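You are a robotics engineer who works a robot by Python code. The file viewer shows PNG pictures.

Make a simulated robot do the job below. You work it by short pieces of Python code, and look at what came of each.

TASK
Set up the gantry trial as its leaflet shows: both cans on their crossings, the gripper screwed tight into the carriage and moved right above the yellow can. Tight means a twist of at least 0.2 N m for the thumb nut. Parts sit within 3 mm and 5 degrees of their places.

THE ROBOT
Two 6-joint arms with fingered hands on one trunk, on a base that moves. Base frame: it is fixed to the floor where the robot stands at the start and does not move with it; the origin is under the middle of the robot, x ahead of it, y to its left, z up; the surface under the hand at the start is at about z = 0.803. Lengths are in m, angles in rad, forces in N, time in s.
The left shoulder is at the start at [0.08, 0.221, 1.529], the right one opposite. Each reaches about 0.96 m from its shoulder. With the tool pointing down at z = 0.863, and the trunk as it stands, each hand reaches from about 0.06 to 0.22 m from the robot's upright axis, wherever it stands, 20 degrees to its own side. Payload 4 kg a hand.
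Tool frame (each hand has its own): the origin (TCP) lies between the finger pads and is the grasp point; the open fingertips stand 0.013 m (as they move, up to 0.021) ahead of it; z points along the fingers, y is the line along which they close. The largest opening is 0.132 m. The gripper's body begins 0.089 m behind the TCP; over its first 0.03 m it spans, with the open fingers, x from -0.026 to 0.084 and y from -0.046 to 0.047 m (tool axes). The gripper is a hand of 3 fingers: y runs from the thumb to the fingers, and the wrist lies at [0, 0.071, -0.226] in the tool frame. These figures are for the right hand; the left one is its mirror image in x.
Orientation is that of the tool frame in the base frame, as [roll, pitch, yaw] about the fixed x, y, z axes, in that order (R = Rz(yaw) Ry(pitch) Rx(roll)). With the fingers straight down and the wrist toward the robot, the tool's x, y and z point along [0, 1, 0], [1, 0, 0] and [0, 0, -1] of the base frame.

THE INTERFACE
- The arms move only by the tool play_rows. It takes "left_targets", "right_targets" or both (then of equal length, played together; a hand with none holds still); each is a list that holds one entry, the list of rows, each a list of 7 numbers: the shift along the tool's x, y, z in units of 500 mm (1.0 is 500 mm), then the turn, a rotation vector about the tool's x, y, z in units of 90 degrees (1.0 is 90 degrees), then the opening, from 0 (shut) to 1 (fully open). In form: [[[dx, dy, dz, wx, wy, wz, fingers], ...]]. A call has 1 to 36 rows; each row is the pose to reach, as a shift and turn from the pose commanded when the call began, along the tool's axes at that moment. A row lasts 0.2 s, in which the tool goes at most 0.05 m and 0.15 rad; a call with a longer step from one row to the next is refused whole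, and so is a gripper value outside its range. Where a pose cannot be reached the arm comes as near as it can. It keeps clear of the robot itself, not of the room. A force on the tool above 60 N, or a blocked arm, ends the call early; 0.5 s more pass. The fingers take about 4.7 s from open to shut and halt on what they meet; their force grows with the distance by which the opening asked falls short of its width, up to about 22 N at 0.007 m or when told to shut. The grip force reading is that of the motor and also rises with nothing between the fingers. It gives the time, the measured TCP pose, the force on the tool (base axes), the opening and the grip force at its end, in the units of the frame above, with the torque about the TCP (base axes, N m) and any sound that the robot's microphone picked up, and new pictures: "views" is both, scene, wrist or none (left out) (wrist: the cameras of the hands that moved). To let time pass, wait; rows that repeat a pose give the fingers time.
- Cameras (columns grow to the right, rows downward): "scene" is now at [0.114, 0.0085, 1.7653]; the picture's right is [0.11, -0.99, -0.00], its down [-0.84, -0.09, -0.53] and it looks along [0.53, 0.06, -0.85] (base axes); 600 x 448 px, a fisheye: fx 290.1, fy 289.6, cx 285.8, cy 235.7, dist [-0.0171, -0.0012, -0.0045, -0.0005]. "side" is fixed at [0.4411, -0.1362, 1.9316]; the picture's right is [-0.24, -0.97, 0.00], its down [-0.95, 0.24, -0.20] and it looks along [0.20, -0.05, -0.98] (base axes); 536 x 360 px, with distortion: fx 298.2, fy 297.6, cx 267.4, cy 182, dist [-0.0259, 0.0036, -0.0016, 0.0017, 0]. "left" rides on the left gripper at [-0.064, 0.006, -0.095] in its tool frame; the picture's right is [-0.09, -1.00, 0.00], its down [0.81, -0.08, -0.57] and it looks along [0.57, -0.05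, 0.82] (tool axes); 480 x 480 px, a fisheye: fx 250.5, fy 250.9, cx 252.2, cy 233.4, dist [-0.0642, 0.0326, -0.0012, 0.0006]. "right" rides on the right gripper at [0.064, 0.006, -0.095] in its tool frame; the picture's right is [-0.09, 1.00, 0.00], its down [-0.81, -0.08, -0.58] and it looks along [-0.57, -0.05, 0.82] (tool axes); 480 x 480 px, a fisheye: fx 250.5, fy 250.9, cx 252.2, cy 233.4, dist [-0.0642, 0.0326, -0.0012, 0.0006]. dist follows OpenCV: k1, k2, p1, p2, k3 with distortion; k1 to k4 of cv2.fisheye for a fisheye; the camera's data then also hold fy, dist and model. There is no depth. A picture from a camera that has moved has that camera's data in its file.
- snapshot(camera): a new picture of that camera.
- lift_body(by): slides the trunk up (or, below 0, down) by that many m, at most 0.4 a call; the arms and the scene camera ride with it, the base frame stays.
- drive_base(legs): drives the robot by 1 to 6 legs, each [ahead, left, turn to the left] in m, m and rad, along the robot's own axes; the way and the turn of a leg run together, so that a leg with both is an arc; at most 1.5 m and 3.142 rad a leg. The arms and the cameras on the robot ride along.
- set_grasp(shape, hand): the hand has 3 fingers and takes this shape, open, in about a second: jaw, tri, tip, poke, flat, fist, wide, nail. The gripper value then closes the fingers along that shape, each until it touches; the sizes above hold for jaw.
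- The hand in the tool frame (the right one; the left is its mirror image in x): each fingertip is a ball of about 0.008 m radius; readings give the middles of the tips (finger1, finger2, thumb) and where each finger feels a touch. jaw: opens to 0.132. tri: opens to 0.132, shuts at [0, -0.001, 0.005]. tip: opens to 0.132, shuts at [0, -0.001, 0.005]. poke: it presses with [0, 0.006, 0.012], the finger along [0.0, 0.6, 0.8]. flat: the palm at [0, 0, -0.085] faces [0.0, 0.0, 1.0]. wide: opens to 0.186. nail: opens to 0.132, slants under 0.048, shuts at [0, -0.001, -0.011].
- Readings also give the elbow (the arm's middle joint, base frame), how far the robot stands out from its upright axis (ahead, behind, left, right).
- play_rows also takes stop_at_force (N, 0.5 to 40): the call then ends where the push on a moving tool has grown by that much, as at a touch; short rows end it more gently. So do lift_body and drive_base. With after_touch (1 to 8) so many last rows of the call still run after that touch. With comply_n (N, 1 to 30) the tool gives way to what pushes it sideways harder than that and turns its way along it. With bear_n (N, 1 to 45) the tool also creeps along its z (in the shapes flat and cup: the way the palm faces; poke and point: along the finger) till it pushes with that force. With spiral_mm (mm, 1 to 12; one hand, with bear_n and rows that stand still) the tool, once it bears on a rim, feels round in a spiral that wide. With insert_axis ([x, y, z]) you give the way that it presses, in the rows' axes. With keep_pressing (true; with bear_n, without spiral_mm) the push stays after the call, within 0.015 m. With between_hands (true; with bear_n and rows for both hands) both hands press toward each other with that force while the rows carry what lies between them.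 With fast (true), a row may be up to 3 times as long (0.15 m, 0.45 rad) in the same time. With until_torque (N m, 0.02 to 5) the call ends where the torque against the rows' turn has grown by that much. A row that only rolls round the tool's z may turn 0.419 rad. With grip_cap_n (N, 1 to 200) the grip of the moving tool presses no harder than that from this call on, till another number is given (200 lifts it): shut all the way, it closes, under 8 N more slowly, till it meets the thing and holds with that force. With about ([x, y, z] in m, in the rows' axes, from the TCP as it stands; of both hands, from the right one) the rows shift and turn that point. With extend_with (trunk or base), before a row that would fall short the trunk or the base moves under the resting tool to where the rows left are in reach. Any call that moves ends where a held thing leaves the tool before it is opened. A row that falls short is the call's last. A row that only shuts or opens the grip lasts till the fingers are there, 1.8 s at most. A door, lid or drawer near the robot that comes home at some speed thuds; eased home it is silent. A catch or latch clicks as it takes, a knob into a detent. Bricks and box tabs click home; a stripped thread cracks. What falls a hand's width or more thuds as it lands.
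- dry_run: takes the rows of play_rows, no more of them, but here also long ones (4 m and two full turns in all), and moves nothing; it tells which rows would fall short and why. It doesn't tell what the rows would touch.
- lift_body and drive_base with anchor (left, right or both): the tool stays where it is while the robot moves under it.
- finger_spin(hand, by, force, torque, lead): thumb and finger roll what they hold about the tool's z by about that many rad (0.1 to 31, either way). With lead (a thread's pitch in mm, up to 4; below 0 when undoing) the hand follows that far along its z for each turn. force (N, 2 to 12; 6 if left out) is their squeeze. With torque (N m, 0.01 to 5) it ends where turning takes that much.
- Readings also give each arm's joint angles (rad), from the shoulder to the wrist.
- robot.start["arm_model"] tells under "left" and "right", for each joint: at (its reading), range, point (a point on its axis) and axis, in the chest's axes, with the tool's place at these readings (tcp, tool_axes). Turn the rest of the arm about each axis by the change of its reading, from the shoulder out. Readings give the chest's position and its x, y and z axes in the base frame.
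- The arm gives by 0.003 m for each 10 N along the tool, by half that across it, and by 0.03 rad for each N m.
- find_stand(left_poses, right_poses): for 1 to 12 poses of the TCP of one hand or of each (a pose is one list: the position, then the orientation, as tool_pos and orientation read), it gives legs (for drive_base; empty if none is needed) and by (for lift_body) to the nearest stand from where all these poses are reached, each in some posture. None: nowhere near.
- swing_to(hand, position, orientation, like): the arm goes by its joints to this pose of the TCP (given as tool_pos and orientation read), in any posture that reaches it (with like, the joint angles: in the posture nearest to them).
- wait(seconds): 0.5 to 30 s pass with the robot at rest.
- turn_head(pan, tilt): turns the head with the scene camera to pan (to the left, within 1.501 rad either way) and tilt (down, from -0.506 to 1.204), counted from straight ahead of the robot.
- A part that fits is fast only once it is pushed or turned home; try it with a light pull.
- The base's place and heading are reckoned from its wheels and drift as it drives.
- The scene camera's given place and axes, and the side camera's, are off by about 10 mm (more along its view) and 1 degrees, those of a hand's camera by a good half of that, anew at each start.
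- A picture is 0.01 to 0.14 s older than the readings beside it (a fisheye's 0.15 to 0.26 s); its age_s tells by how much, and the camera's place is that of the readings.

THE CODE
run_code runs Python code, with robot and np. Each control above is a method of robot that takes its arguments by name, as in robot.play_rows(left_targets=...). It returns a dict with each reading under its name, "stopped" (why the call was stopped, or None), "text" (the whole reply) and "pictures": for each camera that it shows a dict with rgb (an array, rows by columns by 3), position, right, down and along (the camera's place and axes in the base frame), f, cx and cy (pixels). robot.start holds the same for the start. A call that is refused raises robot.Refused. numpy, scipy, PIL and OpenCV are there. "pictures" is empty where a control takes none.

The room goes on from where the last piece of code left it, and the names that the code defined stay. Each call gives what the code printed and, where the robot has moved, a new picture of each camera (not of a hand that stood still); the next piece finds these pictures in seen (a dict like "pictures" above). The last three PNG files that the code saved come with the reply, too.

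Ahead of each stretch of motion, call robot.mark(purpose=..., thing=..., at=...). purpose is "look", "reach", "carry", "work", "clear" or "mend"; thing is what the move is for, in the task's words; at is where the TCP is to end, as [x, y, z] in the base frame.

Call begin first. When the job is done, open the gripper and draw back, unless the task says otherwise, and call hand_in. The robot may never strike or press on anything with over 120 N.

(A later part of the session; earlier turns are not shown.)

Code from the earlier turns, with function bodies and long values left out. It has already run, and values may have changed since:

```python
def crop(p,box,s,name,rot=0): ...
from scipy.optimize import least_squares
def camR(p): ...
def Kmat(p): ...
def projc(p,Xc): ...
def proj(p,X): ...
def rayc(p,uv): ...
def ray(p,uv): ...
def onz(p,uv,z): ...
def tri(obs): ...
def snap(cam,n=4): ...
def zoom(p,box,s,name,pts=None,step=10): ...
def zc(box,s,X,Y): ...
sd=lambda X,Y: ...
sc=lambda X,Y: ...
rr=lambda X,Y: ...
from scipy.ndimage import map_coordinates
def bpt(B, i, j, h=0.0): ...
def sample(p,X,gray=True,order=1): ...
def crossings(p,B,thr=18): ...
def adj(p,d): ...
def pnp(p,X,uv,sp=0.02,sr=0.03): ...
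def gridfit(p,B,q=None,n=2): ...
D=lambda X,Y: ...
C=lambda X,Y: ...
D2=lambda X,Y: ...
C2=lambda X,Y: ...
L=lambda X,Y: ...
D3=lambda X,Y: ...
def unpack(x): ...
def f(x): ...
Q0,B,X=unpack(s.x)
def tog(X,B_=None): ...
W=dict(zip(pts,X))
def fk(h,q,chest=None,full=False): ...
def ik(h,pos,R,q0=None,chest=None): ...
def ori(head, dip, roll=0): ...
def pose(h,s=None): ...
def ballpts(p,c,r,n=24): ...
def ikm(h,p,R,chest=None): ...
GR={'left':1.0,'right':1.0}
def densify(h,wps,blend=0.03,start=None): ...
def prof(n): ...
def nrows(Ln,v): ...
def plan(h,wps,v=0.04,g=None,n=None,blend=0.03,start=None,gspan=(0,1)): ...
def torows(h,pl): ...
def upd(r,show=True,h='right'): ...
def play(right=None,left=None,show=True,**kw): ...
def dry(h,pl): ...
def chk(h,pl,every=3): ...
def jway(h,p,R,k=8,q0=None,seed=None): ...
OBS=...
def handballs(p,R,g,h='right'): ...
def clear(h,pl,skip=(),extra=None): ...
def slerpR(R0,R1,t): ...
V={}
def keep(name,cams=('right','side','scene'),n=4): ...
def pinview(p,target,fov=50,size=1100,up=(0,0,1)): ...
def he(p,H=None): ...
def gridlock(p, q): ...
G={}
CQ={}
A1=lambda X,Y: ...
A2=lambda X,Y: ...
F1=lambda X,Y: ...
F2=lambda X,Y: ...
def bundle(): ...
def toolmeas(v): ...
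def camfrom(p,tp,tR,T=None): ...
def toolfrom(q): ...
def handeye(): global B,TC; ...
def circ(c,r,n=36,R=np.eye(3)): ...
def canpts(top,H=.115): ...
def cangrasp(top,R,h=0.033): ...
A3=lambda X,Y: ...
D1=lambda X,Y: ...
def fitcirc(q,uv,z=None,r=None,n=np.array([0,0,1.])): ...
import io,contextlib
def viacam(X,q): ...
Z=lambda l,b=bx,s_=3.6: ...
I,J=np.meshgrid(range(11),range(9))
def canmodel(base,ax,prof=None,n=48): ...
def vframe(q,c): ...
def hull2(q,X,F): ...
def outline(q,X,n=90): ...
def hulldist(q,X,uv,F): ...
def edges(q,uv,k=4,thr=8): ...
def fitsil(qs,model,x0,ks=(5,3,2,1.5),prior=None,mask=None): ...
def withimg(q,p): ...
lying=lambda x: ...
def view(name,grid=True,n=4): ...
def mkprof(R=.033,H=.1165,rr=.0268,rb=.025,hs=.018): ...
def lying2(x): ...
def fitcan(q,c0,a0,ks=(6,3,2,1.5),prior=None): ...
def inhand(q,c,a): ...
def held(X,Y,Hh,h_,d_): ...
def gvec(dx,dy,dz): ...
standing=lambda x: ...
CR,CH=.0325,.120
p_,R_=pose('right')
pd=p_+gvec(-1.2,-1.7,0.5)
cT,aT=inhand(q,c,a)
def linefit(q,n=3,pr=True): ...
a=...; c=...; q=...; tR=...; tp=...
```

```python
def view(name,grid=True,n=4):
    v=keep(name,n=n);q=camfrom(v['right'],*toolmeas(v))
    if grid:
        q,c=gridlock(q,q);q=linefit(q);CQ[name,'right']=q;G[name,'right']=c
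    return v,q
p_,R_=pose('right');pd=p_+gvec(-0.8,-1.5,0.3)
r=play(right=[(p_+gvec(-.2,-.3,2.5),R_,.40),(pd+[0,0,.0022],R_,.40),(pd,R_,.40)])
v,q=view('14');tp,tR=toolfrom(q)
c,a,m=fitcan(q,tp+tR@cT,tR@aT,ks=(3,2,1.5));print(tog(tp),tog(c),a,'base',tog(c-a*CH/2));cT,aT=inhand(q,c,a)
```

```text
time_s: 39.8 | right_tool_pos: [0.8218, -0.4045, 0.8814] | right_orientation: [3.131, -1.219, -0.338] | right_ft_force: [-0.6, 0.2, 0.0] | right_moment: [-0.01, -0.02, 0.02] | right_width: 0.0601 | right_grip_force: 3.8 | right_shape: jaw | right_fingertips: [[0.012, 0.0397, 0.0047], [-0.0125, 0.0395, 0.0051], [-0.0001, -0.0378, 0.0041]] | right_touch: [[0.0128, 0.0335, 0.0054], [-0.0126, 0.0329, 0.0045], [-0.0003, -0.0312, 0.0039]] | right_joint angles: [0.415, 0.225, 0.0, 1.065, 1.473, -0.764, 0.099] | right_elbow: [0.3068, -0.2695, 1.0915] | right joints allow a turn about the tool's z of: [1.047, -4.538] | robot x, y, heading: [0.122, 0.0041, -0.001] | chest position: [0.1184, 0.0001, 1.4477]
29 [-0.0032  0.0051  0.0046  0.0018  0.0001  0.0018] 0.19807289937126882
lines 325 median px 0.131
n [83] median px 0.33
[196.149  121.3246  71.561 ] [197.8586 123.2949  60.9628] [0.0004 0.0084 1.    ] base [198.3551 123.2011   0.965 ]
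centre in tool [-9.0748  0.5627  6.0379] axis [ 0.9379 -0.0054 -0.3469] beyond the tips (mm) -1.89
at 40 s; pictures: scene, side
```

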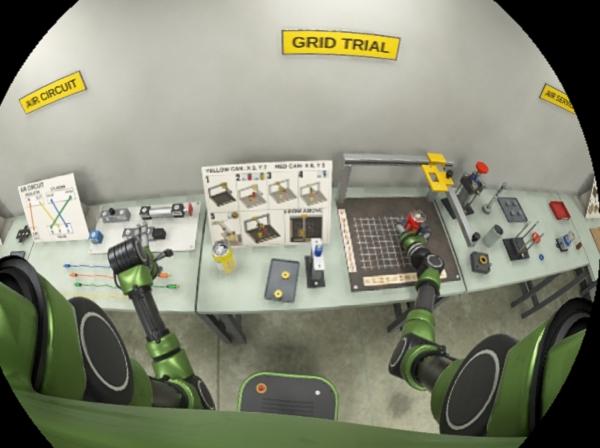

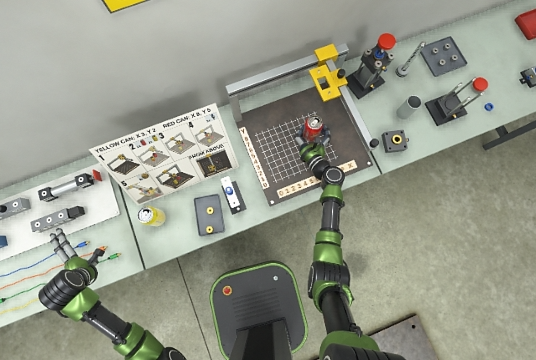

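```python
p_,R_=pose('right');pd=p_+gvec(1.6,2.0,-0.6)
r=play(right=[(p_+gvec(1.0,1.2,0.8),R_,.40),(pd+[0,0,.0012],R_,.40),(pd+[0,0,.0006],R_,.40),(pd,R_,.40)])
v,q=view('15');tp,tR=toolfrom(q)
c,a,m=fitcan(q,tp+tR@cT,tR@aT,ks=(3,2,1.5));print(tog(tp),tog(c),a,'base',tog(c-a*CH/2));cT,aT=inhand(q,c,a)
```

```text
time_s: 40.6 | right_tool_pos: [0.8243, -0.4064, 0.8821] | right_orientation: [3.131, -1.219, -0.338] | right_ft_force: [-0.2, 1.5, 1.5] | right_moment: [0.0, -0.02, -0.01] | right_width: 0.0602 | right_grip_force: 3.7 | right_shape: jaw | right_fingertips: [[0.012, 0.0397, 0.0047], [-0.0125, 0.0395, 0.0051], [-0.0001, -0.0378, 0.0041]] | right_touch: [[0.0118, 0.033, 0.0053], [-0.011, 0.0315, 0.0043], [-0.0009, -0.0306, 0.0036]] | right_joint angles: [0.417, 0.236, 0.0, 1.049, 1.478, -0.764, 0.093] | right_elbow: [0.3108, -0.2713, 1.0939] | right joints allow a turn about the tool's z of: [1.047, -4.538] | robot x, y, heading: [0.122, 0.0041, -0.001] | chest position: [0.1181, 0.0003, 1.4477]
29 [-0.0037  0.0054  0.0024  0.0011 -0.0016  0.0018] 0.19754307946919147
lines 330 median px 0.132
n [86] median px 0.32
[197.1096 122.5877  70.1578] [198.8665 124.5781  59.6895] [-0.0026  0.0101  0.9999] base [199.4911 124.6498  -0.3072]
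centre in tool [-8.945   0.5923  6.0224] axis [ 0.937  -0.0057 -0.3493] beyond the tips (mm) -1.89
at 41 s; pictures: scene, side
```

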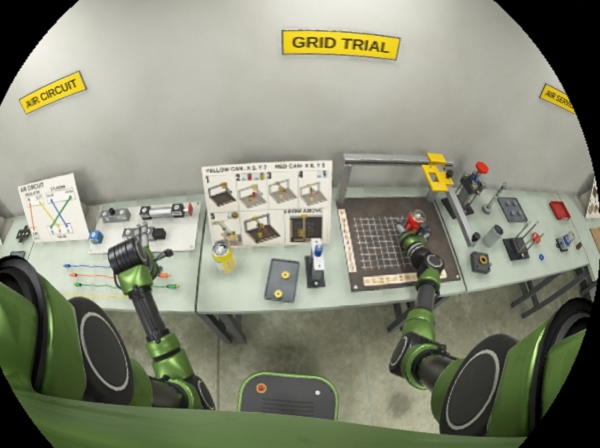

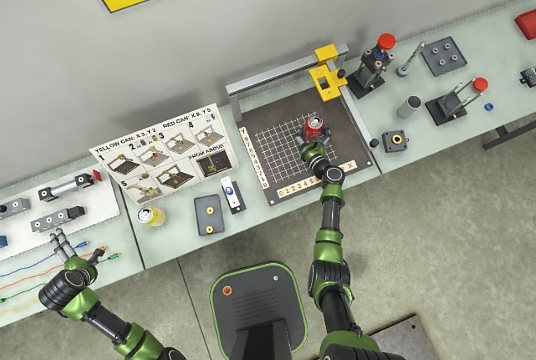

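```python
p_,R_=pose('right');out=p_-R_[:,2]*.085+[0,0,.01]
robot.mark(purpose='clear',thing='red can',at=out.tolist())
GR['right']=.62
r=play(right=[(p_,R_,.62)]+plan('right',[(out,R_)],v=.025,g=.8))
v,q=view('16')
xr,E=fitsil([q],standing,[.2,.125],ks=(4,3,2,1.5));print(xr*1000)
c,a,m=fitcan(q,bpt(B,8,5,.06),np.array([0,0,1.]),ks=(3,2,1.5));print(tog(c),a)
zoom(q,(190,70,340,250),5,'a.png',outline(q,standing([.2,.125]),120),step=20)
OBS['red']=((167,92,0),(233,158,120))
handeye()
Rg=ori(45,25);yc=np.r_[W['yel'][:2],B[2]-.008+.075];pg=yc-Rg[:,2]*.003;pre=pg-Rg[:,2]*.06
pl=plan('right',[([.66,-.27,1.0],ori(-5,24)),([.585,-.08,1.05],ori(18,25)),([.575,.10,1.0],ori(38,25)),(pre-Rg[:,2]*.03,Rg),(pre,Rg)],v=.044,blend=.06)
clear('right',pl);print(robot.dry_run(right_targets=[torows('right',pl)])['text']);clear('right',[(pg,Rg,.8)],skip=('yel',))
```

```text
time_s: 43.3 | right_tool_pos: [0.7496, -0.3805, 0.9222] | right_orientation: [3.131, -1.219, -0.338] | right_ft_force: [-0.2, 0.1, -0.7] | right_moment: [-0.02, 0.03, -0.01] | right_width: 0.105 | right_grip_force: 0.0 | right_shape: jaw | right_fingertips: [[0.0117, 0.0595, 0.0063], [-0.0123, 0.0597, 0.0051], [0.0004, -0.063, 0.004]] | right_joint angles: [0.433, -0.031, 0.0, 1.496, 1.299, -0.815, 0.34] | right_elbow: [0.2199, -0.2329, 1.0737] | right joints allow a turn about the tool's z of: [1.222, -4.538] | robot x, y, heading: [0.122, 0.0041, -0.001] | chest position: [0.1174, -0.0008, 1.4483]
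57 [-0.0003  0.0038 -0.0003  0.003   0.0004  0.0015] 0.20256868052104432
lines 512 median px 0.136
n [90] median px 0.47
[199.6356 124.7838]
n [89] median px 0.38
[199.6624 124.9159  59.5987] [-0.0206 -0.      0.9998]
0 [-4.6097 -2.187  -1.7863] [-0.0014  0.      0.0013]
1 [ 2.7035 -3.2556 -3.6825] [-0.0017 -0.0005 -0.0018]
2 [ 3.9555 -2.3126 -3.1739] [-0.0001  0.0029 -0.    ]
3 [ 2.8976 -7.659   1.0551] [-0.0047  0.0033 -0.0056]
5 [ 0.8235  0.1634 -2.6813] [-0.0026  0.001  -0.0004]
6 [0.1529 2.7187 0.3476] [-0.0022 -0.0035  0.0063]
7 [-0.2826  0.8565  0.4035] [-0.0007 -0.0013 -0.0011]
8 [-0.7622 -4.452   0.4498] [-0.0017 -0.0009 -0.0009]
9 [-1.5925  1.663  -0.215 ] [-0.0064 -0.0054 -0.0009]
10 [-1.3508  0.5431 -0.2699] [-0.0009 -0.0012  0.001 ]
11 [-0.9992  2.4385  1.1427] [ 0.0039  0.0062 -0.0015]
12 [-1.0394  1.5651  1.4646] [-0.0001  0.0008  0.0018]
13 [-2.092   0.4682  1.5228] [-0.0003 -0.0014 -0.0002]
14 [-0.5975  2.0717  2.7605] [ 0.0006  0.0016 -0.0001]
15 [-1.0805  2.3937  0.6392] [-0.0002  0.     -0.0002]
16 [ 2.4438  0.9024 -2.0787] [ 0.0021  0.0026 -0.0005]
[-0.7906 -3.009  -2.3619 -1.16   -2.8889 -0.9859]
TC [ 0.0595 -0.0019 -0.0964 -0.4606 -0.506   1.5936] B [ 0.6742 -0.2276  0.8109  0.1382  0.025 ]
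right 19 rows; ik 0.0 [-0.62  0.04  0.    1.41  1.24 -0.91  0.41] [('yel', (33, 18, 8)), ('gtop', (42, 11, 4)), ('stand', (51, 18, 19)), ('red', (55, 0, 0)), ('table', (72, 18, 4))]
every row is in reach
right fingertips at the last pose, as now bent (base frame): [[0.655, 0.165, 0.912], [0.648, 0.157, 0.89], [0.564, 0.247, 0.902]]
right 1 rows; ik 0.0 [-0.64  0.22  0.    1.11  1.34 -0.86  0.26] [('leaf0', (36, 0, 4)), ('stand', (37, 0, 19)), ('leaf1', (40, 0, 0)), ('table', (46, 0, 4)), ('leaf2', (54, 0, 0))]
at 43 s; pictures: scene, right, side, a.png
```

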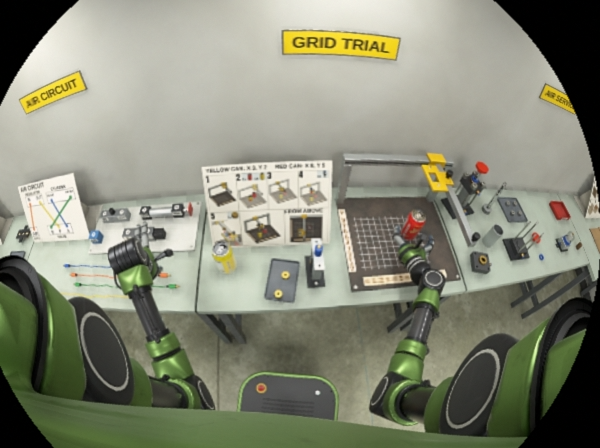

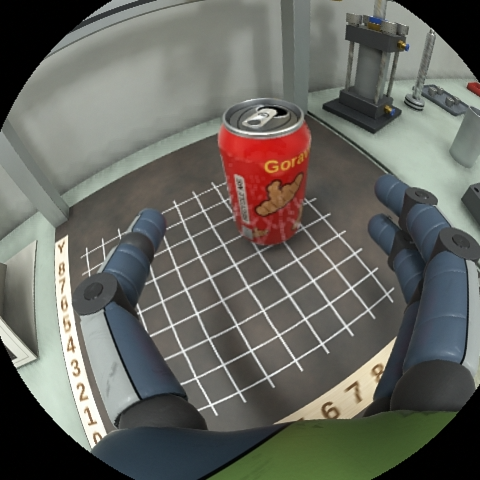

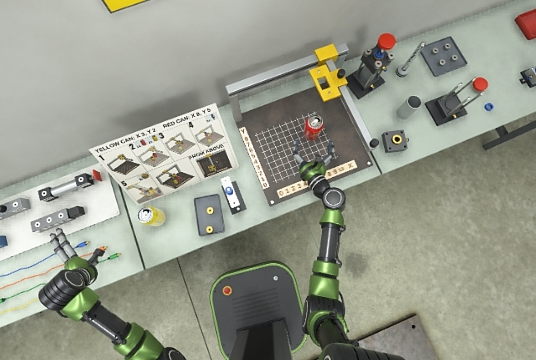

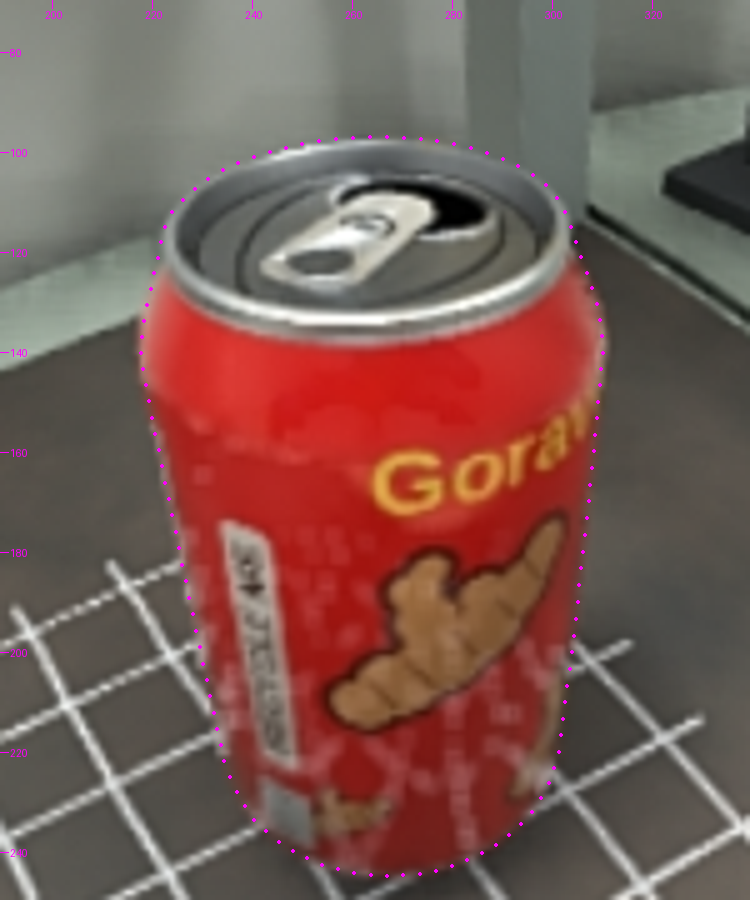

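```python
TC=np.array([0.0612,-0.0041,-0.0978,-0.463,-0.5061,1.5926])
offL=toolmeas(V['3'])[0]-toolfrom(CQ['3','right'])[0];print(offL)
pg=pg+offL;pre=pg-Rg[:,2]*.06
pl=plan('right',[([.66,-.27,1.0],ori(-5,24)),([.585,-.08,1.05],ori(18,25)),([.575,.10,1.0],ori(38,25)),(pre-Rg[:,2]*.03,Rg),(pre,Rg)],v=.044,blend=.06)
robot.mark(purpose='reach',thing='yellow can',at=pg.tolist())
r=play(right=pl)
v,q=view('17',grid=False)
c,a,m=fitcan(q,np.r_[(W['yel']+offL)[:2],B[2]-.008+.06],np.array([0,0,1.]),ks=(8,5,3,2,1.5));print(c,a);cT,aT=inhand(q,c,a)
zoom(q,(180,70,360,280),5,'a.png',outline(q,m,120),step=20)
```

```text
[-0.0046  0.0095  0.0013]
time_s: 47.6 | right_tool_pos: [0.6017, 0.2109, 0.906] | right_orientation: [3.141, -1.137, 0.784] | right_ft_force: [0.1, 0.2, -0.5] | right_moment: [0.01, -0.02, 0.01] | right_width: 0.1051 | right_grip_force: 0.0 | right_shape: jaw | right_fingertips: [[0.0115, 0.0594, 0.0053], [-0.0123, 0.0597, 0.0051], [0.0004, -0.063, 0.004]] | right_joint angles: [-0.656, 0.038, 0.0, 1.424, 1.232, -0.876, 0.422] | right_elbow: [0.239, -0.1872, 1.0766] | right joints allow a turn about the tool's z of: [1.222, -4.538] | robot x, y, heading: [0.122, 0.0041, -0.001] | chest position: [0.1175, 0.0008, 1.4481]
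n [87] median px 0.36
[0.6429 0.2481 0.8621] [-0.0085 -0.0098  0.9999]
centre in tool [-16.0369   2.6619  68.8829] axis [ 0.902   0.0024 -0.4316] beyond the tips (mm) 50.97
at 48 s; pictures: scene, right, side, a.png
```

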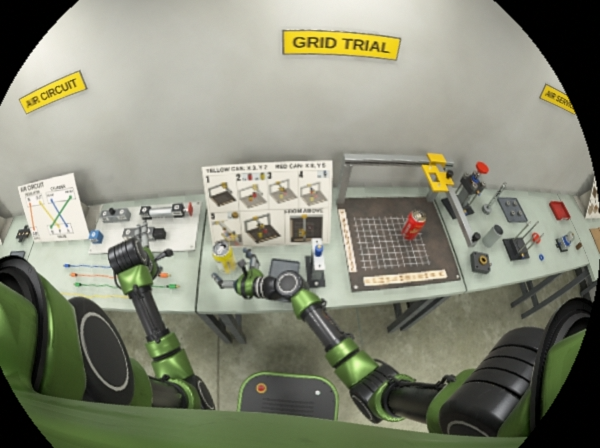

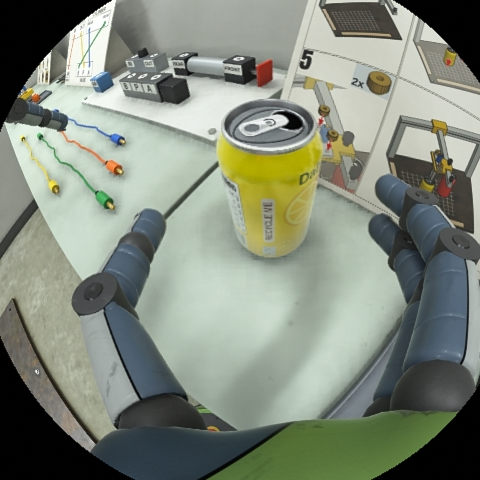

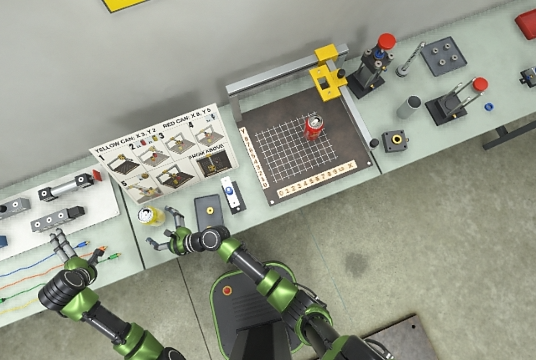

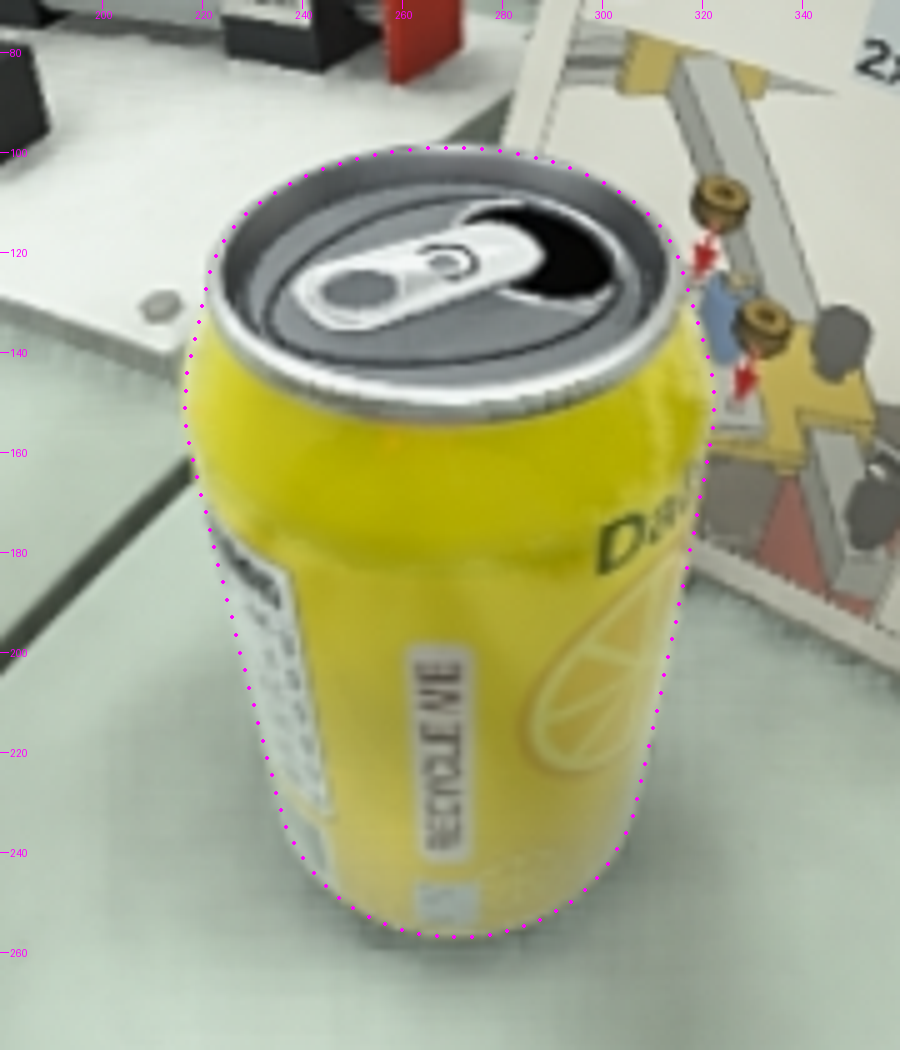

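```python
p_,R_=pose('right');n_=np.cross(aT,[0,1,0]);n_*=np.sign(n_[2])
pg=p_+R_@(cT+aT*.012-[0,0,.0047]+n_*.0015)
robot.mark(purpose='reach',thing='yellow can',at=pg.tolist())
r=play(right=plan('right',[(pg,R_)],v=.02,g=.6)+[(pg,R_,.40)],grip_cap_n=4)
v,q=view('18',grid=False)
c,a,m=fitcan(q,c,a,ks=(8,5,3,2,1.5));print(c,a);cT,aT=inhand(q,c,a)
zoom(q,(150,50,390,380),3,'a.png',outline(q,m),step=20)
```

```text
time_s: 51.0 | right_tool_pos: [0.641, 0.2435, 0.8749] | right_orientation: [3.141, -1.137, 0.784] | right_ft_force: [-0.9, 0.1, 0.0] | right_moment: [0.03, -0.03, 0.05] | right_width: 0.0603 | right_grip_force: 3.7 | right_shape: jaw | right_fingertips: [[0.012, 0.0386, 0.0047], [-0.0116, 0.039, 0.0044], [-0.0001, -0.0386, 0.0035]] | right_touch: [[0.0118, 0.0329, 0.0051], [-0.0114, 0.032, 0.006], [-0.0007, -0.0312, 0.0037]] | right_joint angles: [-0.661, 0.215, 0.0, 1.112, 1.346, -0.834, 0.251] | right_elbow: [0.2862, -0.1488, 1.0911] | right joints allow a turn about the tool's z of: [1.222, -4.538] | robot x, y, heading: [0.122, 0.0041, -0.001] | chest position: [0.1178, 0.001, 1.4481]
n [85] median px 0.29
[0.6428 0.2461 0.8628] [0.0081 0.0208 0.9998]
centre in tool [-9.9548 -0.2112  8.4477] axis [ 0.9157 -0.0072 -0.4018] beyond the tips (mm) -0.57
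at 51 s; pictures: scene, right, side, a.png
```

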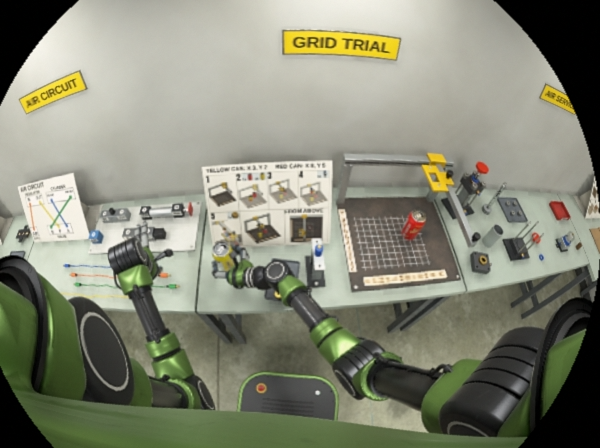

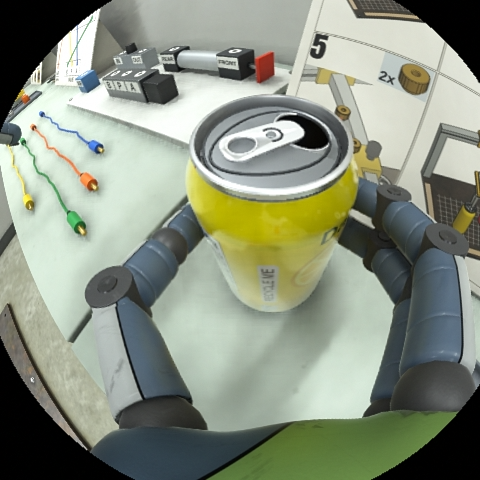

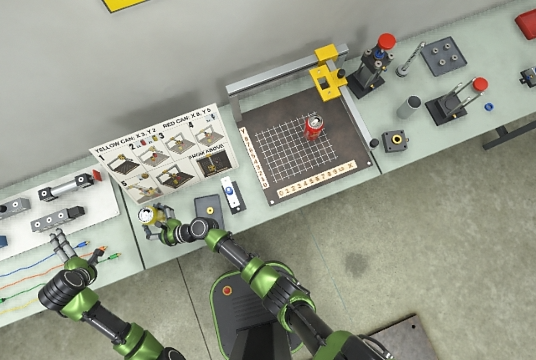

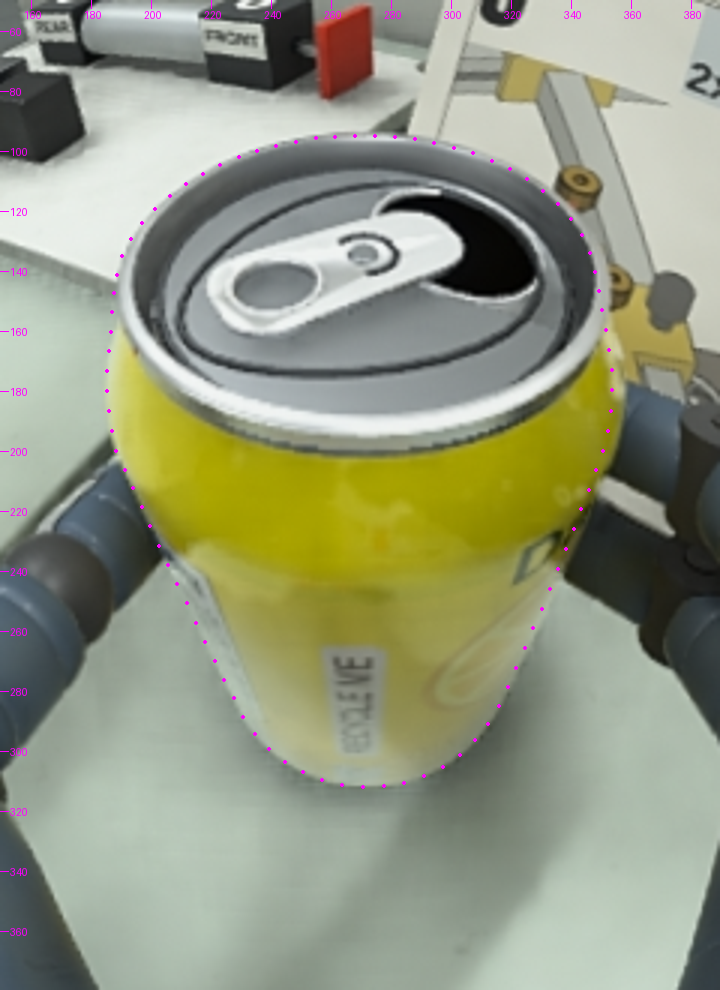

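```python
def fitcan2(q,c0,a0,ks=(4,3,2,1.5)):
    best=None;Rc=camR(q)
    for d in ([0,0,0],[1,0,-1.5],[-1,0,-1.5],[0,0,-2.5]):
        with contextlib.redirect_stdout(io.StringIO()): c,a,m=fitcan(q,c0+Rc@np.array(d)/1000,a0,ks=ks)
        e=edges(q,outline(q,m,150),1.5);sc_=(abs(hulldist(q,m,e,vframe(q,c)))<.6).sum()
        if best is None or sc_>best[0]: best=(sc_,c,a,m)
    print('inliers',best[0]);return best[1:]
c,a,m=fitcan2(q,c,np.array([0,0,1.]));cT,aT=inhand(q,c,a)
p_,R_=pose('right');Rp=ori(-8,25);tgt=bpt(B,3,2,.06)-Rp@cT
robot.mark(purpose='carry',thing='yellow can',at=tgt.tolist())
pl=plan('right',[(p_+[-.003,-.003,.018],R_),(p_+[-.035,-.035,.04],ori(43,25))],v=.02,blend=.02);clear('right',pl,skip=('yel',))
r=play(right=pl)
v,q=view('19',grid=False);tp,tR=toolfrom(q)
c,a,m=fitcan2(q,tp+tR@cT,tR@aT);print(c,a);cT,aT=inhand(q,c,a)
zoom(q,(150,50,390,380),3,'a.png',outline(q,m),step=20)
```

```text
inliers 119
centre in tool [-9.3398  0.1801  6.9827] axis [ 0.9082  0.0006 -0.4185] beyond the tips (mm) -1.84
right 6 rows; ik 0.0 [-0.65  0.04  0.    1.44  1.21 -0.86  0.47] [('stand', (43, 0, 19)), ('table', (47, 0, 4)), ('leaf0', (52, 0, 4)), ('leaf1', (57, 0, 0)), ('gtop', (67, 0, 19))]
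time_s: 52.5 | right_tool_pos: [0.6044, 0.2108, 0.9169] | right_orientation: [3.136, -1.128, 0.757] | right_ft_force: [-0.2, -0.7, -0.8] | right_moment: [0.01, 0.03, -0.04] | right_width: 0.0603 | right_grip_force: 3.8 | right_shape: jaw | right_fingertips: [[0.012, 0.0386, 0.0047], [-0.0116, 0.039, 0.0044], [-0.0001, -0.0386, 0.0035]] | right_touch: [[0.0116, 0.0327, 0.005], [-0.01, 0.0324, 0.0053], [-0.0004, -0.0309, 0.0044]] | right_joint angles: [-0.663, 0.035, 0.0, 1.466, 1.189, -0.859, 0.494] | right_elbow: [0.2393, -0.1908, 1.0761] | right joints allow a turn about the tool's z of: [1.222, -4.538] | robot x, y, heading: [0.122, 0.0041, -0.001] | chest position: [0.1174, 0.0007, 1.4481]
inliers 85
[0.6067 0.2112 0.9041] [0.0079 0.0046 1.    ]
centre in tool [-10.4952   0.2338   7.8235] axis [ 0.9076  0.0053 -0.4198] beyond the tips (mm) -1.57
at 53 s; pictures: scene, right, side, a.png
```

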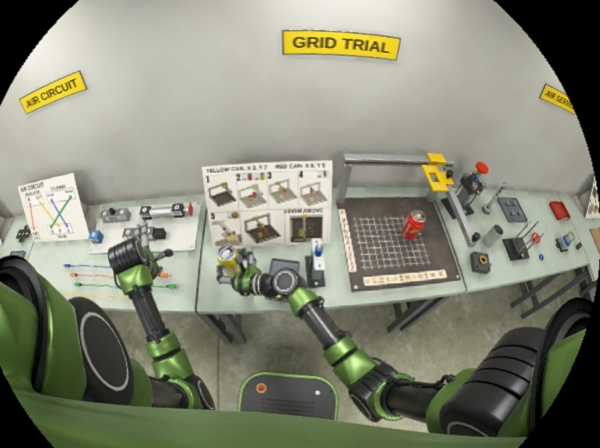

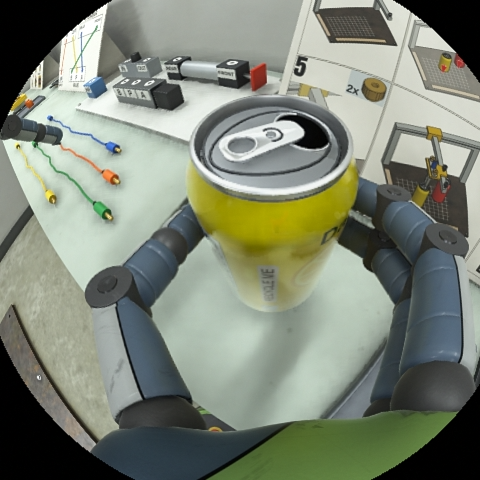

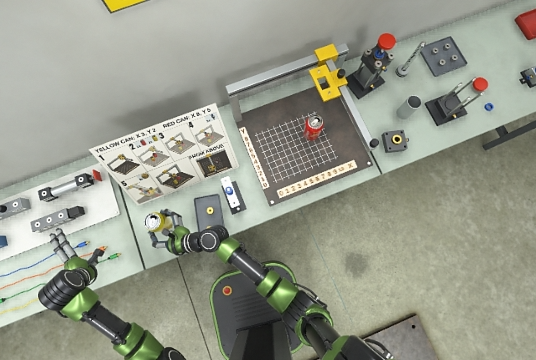

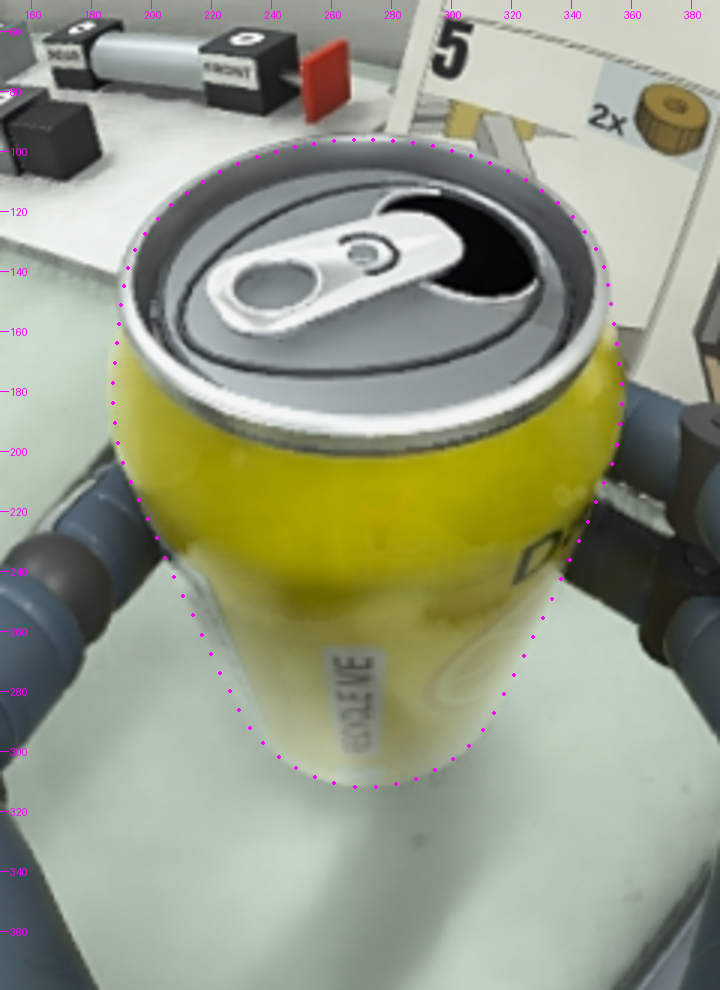

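```python
cT=np.array([-.00934,.00018,.007]);aT=np.array([.9082,.0006,-.4185])
tgt=bpt(B,3,2,.06)-Rp@cT+[.001,.003,0];extra=[(cT+aT*d,.038) for d in (.028,0,-.028)]
pl=plan('right',[([.585,.12,1.02],ori(33,25)),([.59,-.05,1.075],ori(15,25)),([.67,-.21,1.01],ori(-2,25)),(tgt+[-.005,.005,.04],Rp),(tgt+[0,0,.011],Rp)],v=.034,blend=.05)
clear('right',pl,skip=('yel','table'),extra=extra);t_=robot.dry_run(right_targets=[torows('right',pl)])['text'];print(t_[:60])
assert 'every row' in t_
r=play(right=pl)
v,q=view('20');tp,tR=toolfrom(q)
c,a,m=fitcan2(q,tp+tR@cT,tR@aT,ks=(3,2,1.5));print(tog(tp),tog(c),a,'base',tog(c-a*CH/2));cT,aT=inhand(q,c,a)
zoom(q,(150,50,390,380),3,'a.png',outline(q,m),step=20)
```

```text
right 22 rows; ik 0.0 [ 0.33 -0.07  0.    1.5   1.26 -0.93  0.37] [('gtop', (18, 11, 27)), ('stand', (46, 12, 27)), ('red', (65, 21, 0)), ('leaf0', (84, 0, 27)), ('leaf1', (94, 0, 27))]
every row is in reach
right fingertips at the last pose, as 
time_s: 57.5 | right_tool_pos: [0.7338, -0.2929, 0.8884] | right_orientation: [-3.135, -1.132, -0.147] | right_ft_force: [0.7, -1.1, -1.1] | right_moment: [0.04, 0.0, 0.0] | right_width: 0.0603 | right_grip_force: 3.8 | right_shape: jaw | right_fingertips: [[0.012, 0.0386, 0.0047], [-0.0116, 0.039, 0.0044], [-0.0001, -0.0386, 0.0035]] | right_touch: [[0.0116, 0.0331, 0.0047], [-0.0105, 0.0318, 0.0044], [0.0006, -0.0312, 0.0032]] | right_joint angles: [0.337, -0.075, 0.0, 1.499, 1.267, -0.932, 0.356] | right_elbow: [0.2056, -0.2233, 1.0733] | right joints allow a turn about the tool's z of: [1.222, -4.538] | robot x, y, heading: [0.122, 0.0041, -0.001] | chest position: [0.118, 0.0002, 1.4486]
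16 [-0.0011 -0.0023 -0.0004  0.0077 -0.0049  0.0063] 0.1989130423432094
lines 196 median px 0.149
inliers 103
[73.845  48.7119 77.3817] [74.5665 51.1515 65.8545] [ 0.0019 -0.0125  0.9999] base [73.8066 51.1448  5.8593]
centre in tool [-9.3873  0.1523  7.1557] axis [ 0.9087  0.0023 -0.4174] beyond the tips (mm) -1.69
at 58 s; pictures: scene, right, side, a.png
```

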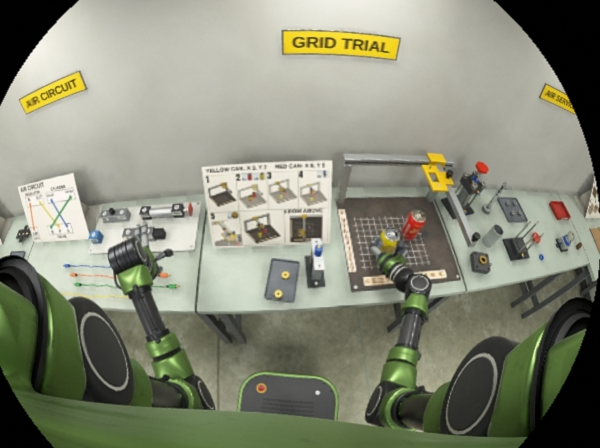

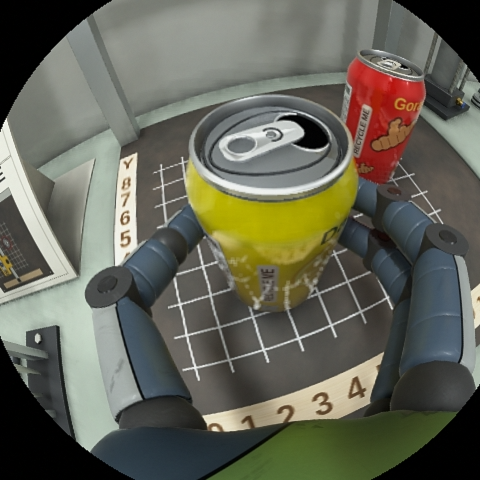

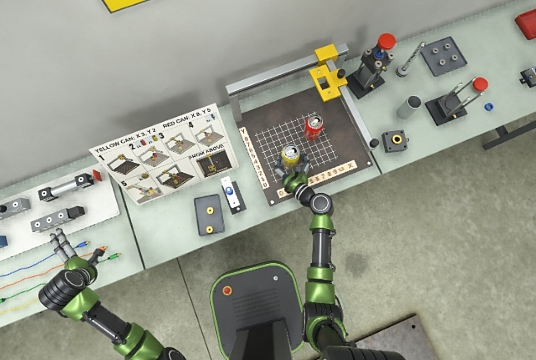

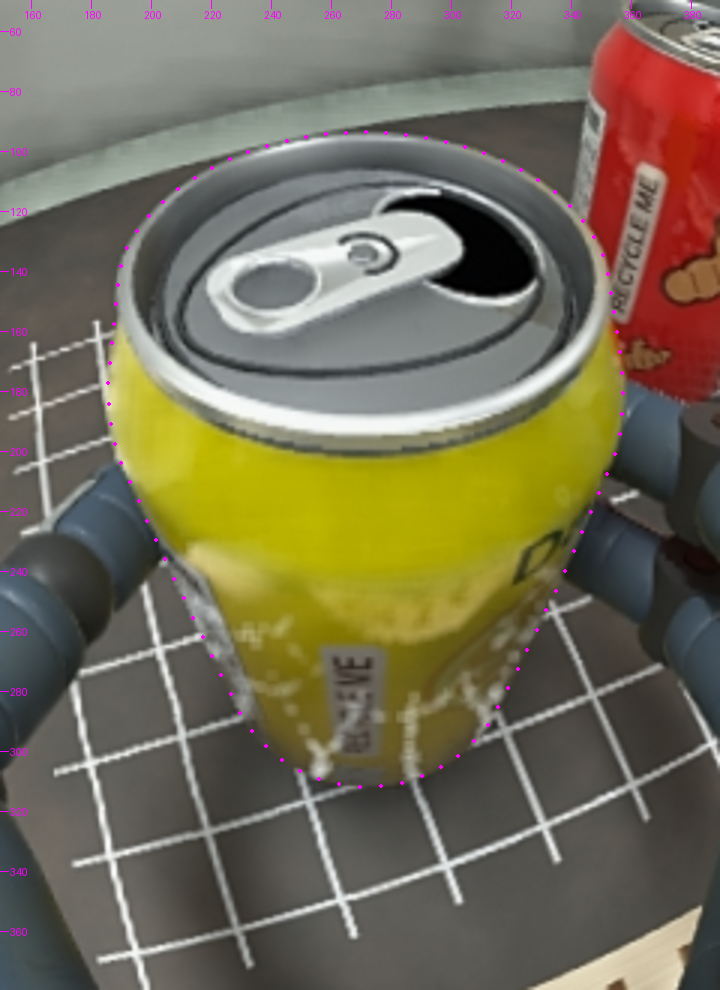

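```python
p_,R_=pose('right');ps=p_+gvec(1.0,-1.15,0)
r=play(right=[(ps-[0,0,d/1000],R_,.40) for d in (1.0,3.0,4.7,5.6,6.1)])
v,q=view('21');tp,tR=toolfrom(q)
c,a,m=fitcan2(q,tp+tR@cT,tR@aT,ks=(3,2,1.5));print(tog(tp),tog(c),a,'base',tog(c-a*CH/2));cT,aT=inhand(q,c,a)
zoom(q,(200,230,340,340),8,'a.png',np.vstack([outline(q,standing([.075,.05]),200),proj(q,bpt(B,I.ravel(),J.ravel()))]))
```

```text
time_s: 59.4 | right_tool_pos: [0.7321, -0.2947, 0.8824] | right_orientation: [-3.134, -1.132, -0.146] | right_ft_force: [0.4, -0.2, 1.3] | right_moment: [-0.04, 0.01, -0.01] | right_width: 0.0603 | right_grip_force: 4.3 | right_shape: jaw | right_fingertips: [[0.012, 0.0386, 0.0047], [-0.0116, 0.039, 0.0044], [-0.0001, -0.0386, 0.0035]] | right_touch: [[0.0129, 0.0336, 0.0049], [-0.0109, 0.0332, 0.0047], [-0.0001, -0.0309, 0.0042]] | right_joint angles: [0.34, -0.072, 0.0, 1.478, 1.283, -0.932, 0.333] | right_elbow: [0.2062, -0.2233, 1.0719] | right joints allow a turn about the tool's z of: [1.222, -4.538] | robot x, y, heading: [0.122, 0.0041, -0.001] | chest position: [0.1179, 0.0002, 1.4487]
22 [ 0.0007 -0.0025 -0.0003  0.0038  0.0019  0.0006] 0.2154009914152554
lines 202 median px 0.142
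inliers 114
[75.6677 47.8143 71.2706] [76.4999 50.3023 59.9342] [-0.0028 -0.0028  1.    ] base [76.3553 50.4909 -0.0653]
centre in tool [-9.1528  0.1589  7.1832] axis [ 0.9045 -0.0004 -0.4265] beyond the tips (mm) -1.66
at 59 s; pictures: scene, right, side, a.png
```

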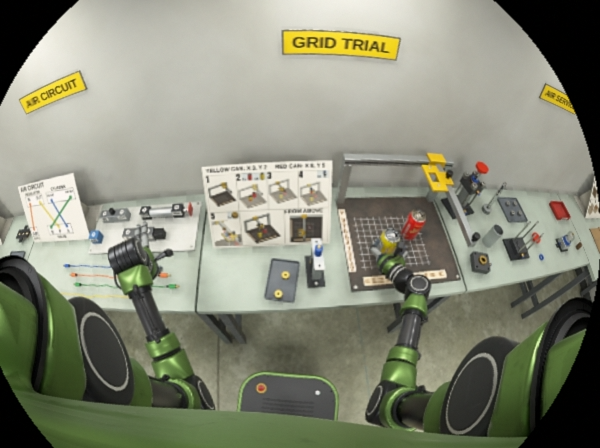

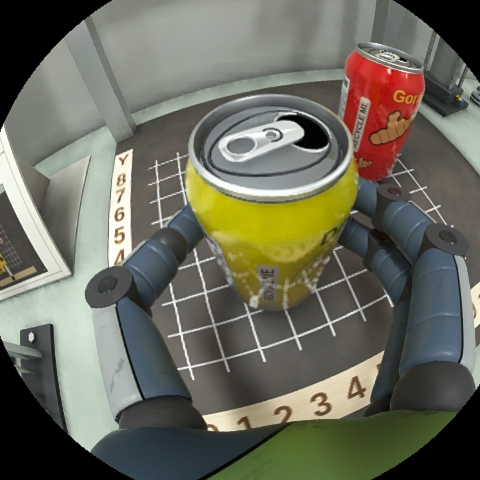

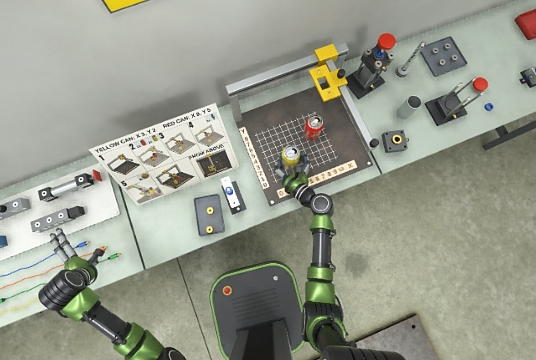

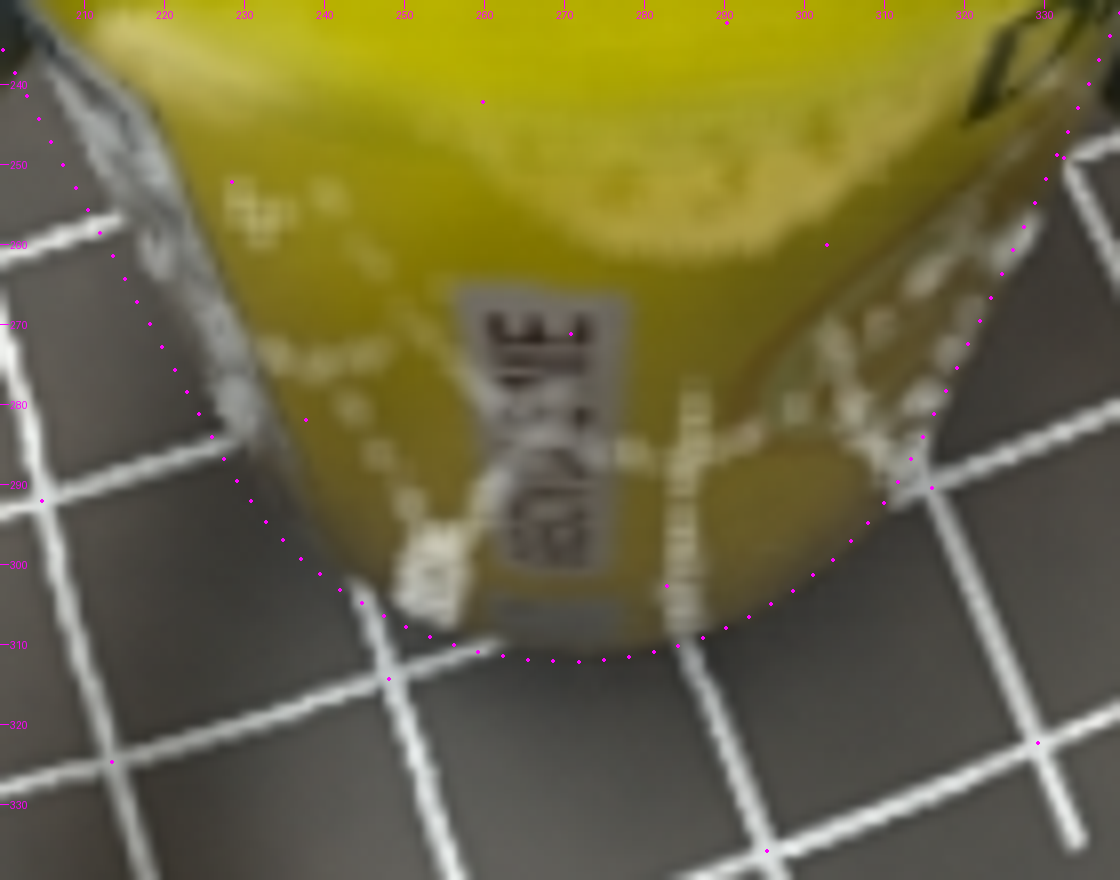

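```python
p_,R_=pose('right');out=p_-R_[:,2]*.05+[0,0,.085]
robot.mark(purpose='clear',thing='yellow can',at=out.tolist())
GR['right']=.66
pl=[(p_,R_,.66)]+plan('right',[(p_-R_[:,2]*.035+[0,0,.025],R_),(out,ori(-12,34))],v=.028,g=.72)
r=play(right=pl)
v,q=view('22')
xy,E=fitsil([q],standing,[.076,.05],ks=(4,3,2,1.5));print(xy*1000)
xr,E=fitsil([q],standing,[.2,.125],ks=(3,2,1.5));print(xr*1000)
zoom(q,(190,60,420,290),4.5,'a.png',np.vstack([outline(q,standing([.075,.05]),120),outline(q,standing([.2,.125]),80)]),step=20)
OBS['yel']=((42,17,0),(108,83,120))
```

```text
time_s: 62.3 | right_tool_pos: [0.6871, -0.2876, 0.9874] | right_orientation: [-3.137, -0.975, -0.216] | right_ft_force: [0.1, 0.6, -0.1] | right_moment: [0.03, -0.05, -0.01] | right_width: 0.0952 | right_grip_force: 0.1 | right_shape: jaw | right_fingertips: [[0.0125, 0.055, 0.0058], [-0.0122, 0.0551, 0.0049], [-0.0004, -0.0559, 0.0037]] | right_joint angles: [0.318, -0.192, 0.0, 1.991, 0.915, -1.101, 0.958] | right_elbow: [0.1632, -0.2099, 1.0747] | right joints allow a turn about the tool's z of: [1.222, -4.712] | robot x, y, heading: [0.122, 0.0041, -0.001] | chest position: [0.1178, 0.0003, 1.4486]
48 [-0.0004 -0.0016 -0.0052 -0.0007 -0.0082  0.0017] 0.13145171950298937
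lines 523 median px 0.092
n [84] median px 0.37
[75.9588 50.5318]
n [89] median px 0.28
[200.298  125.3553]
at 62 s; pictures: scene, right, side, a.png
```

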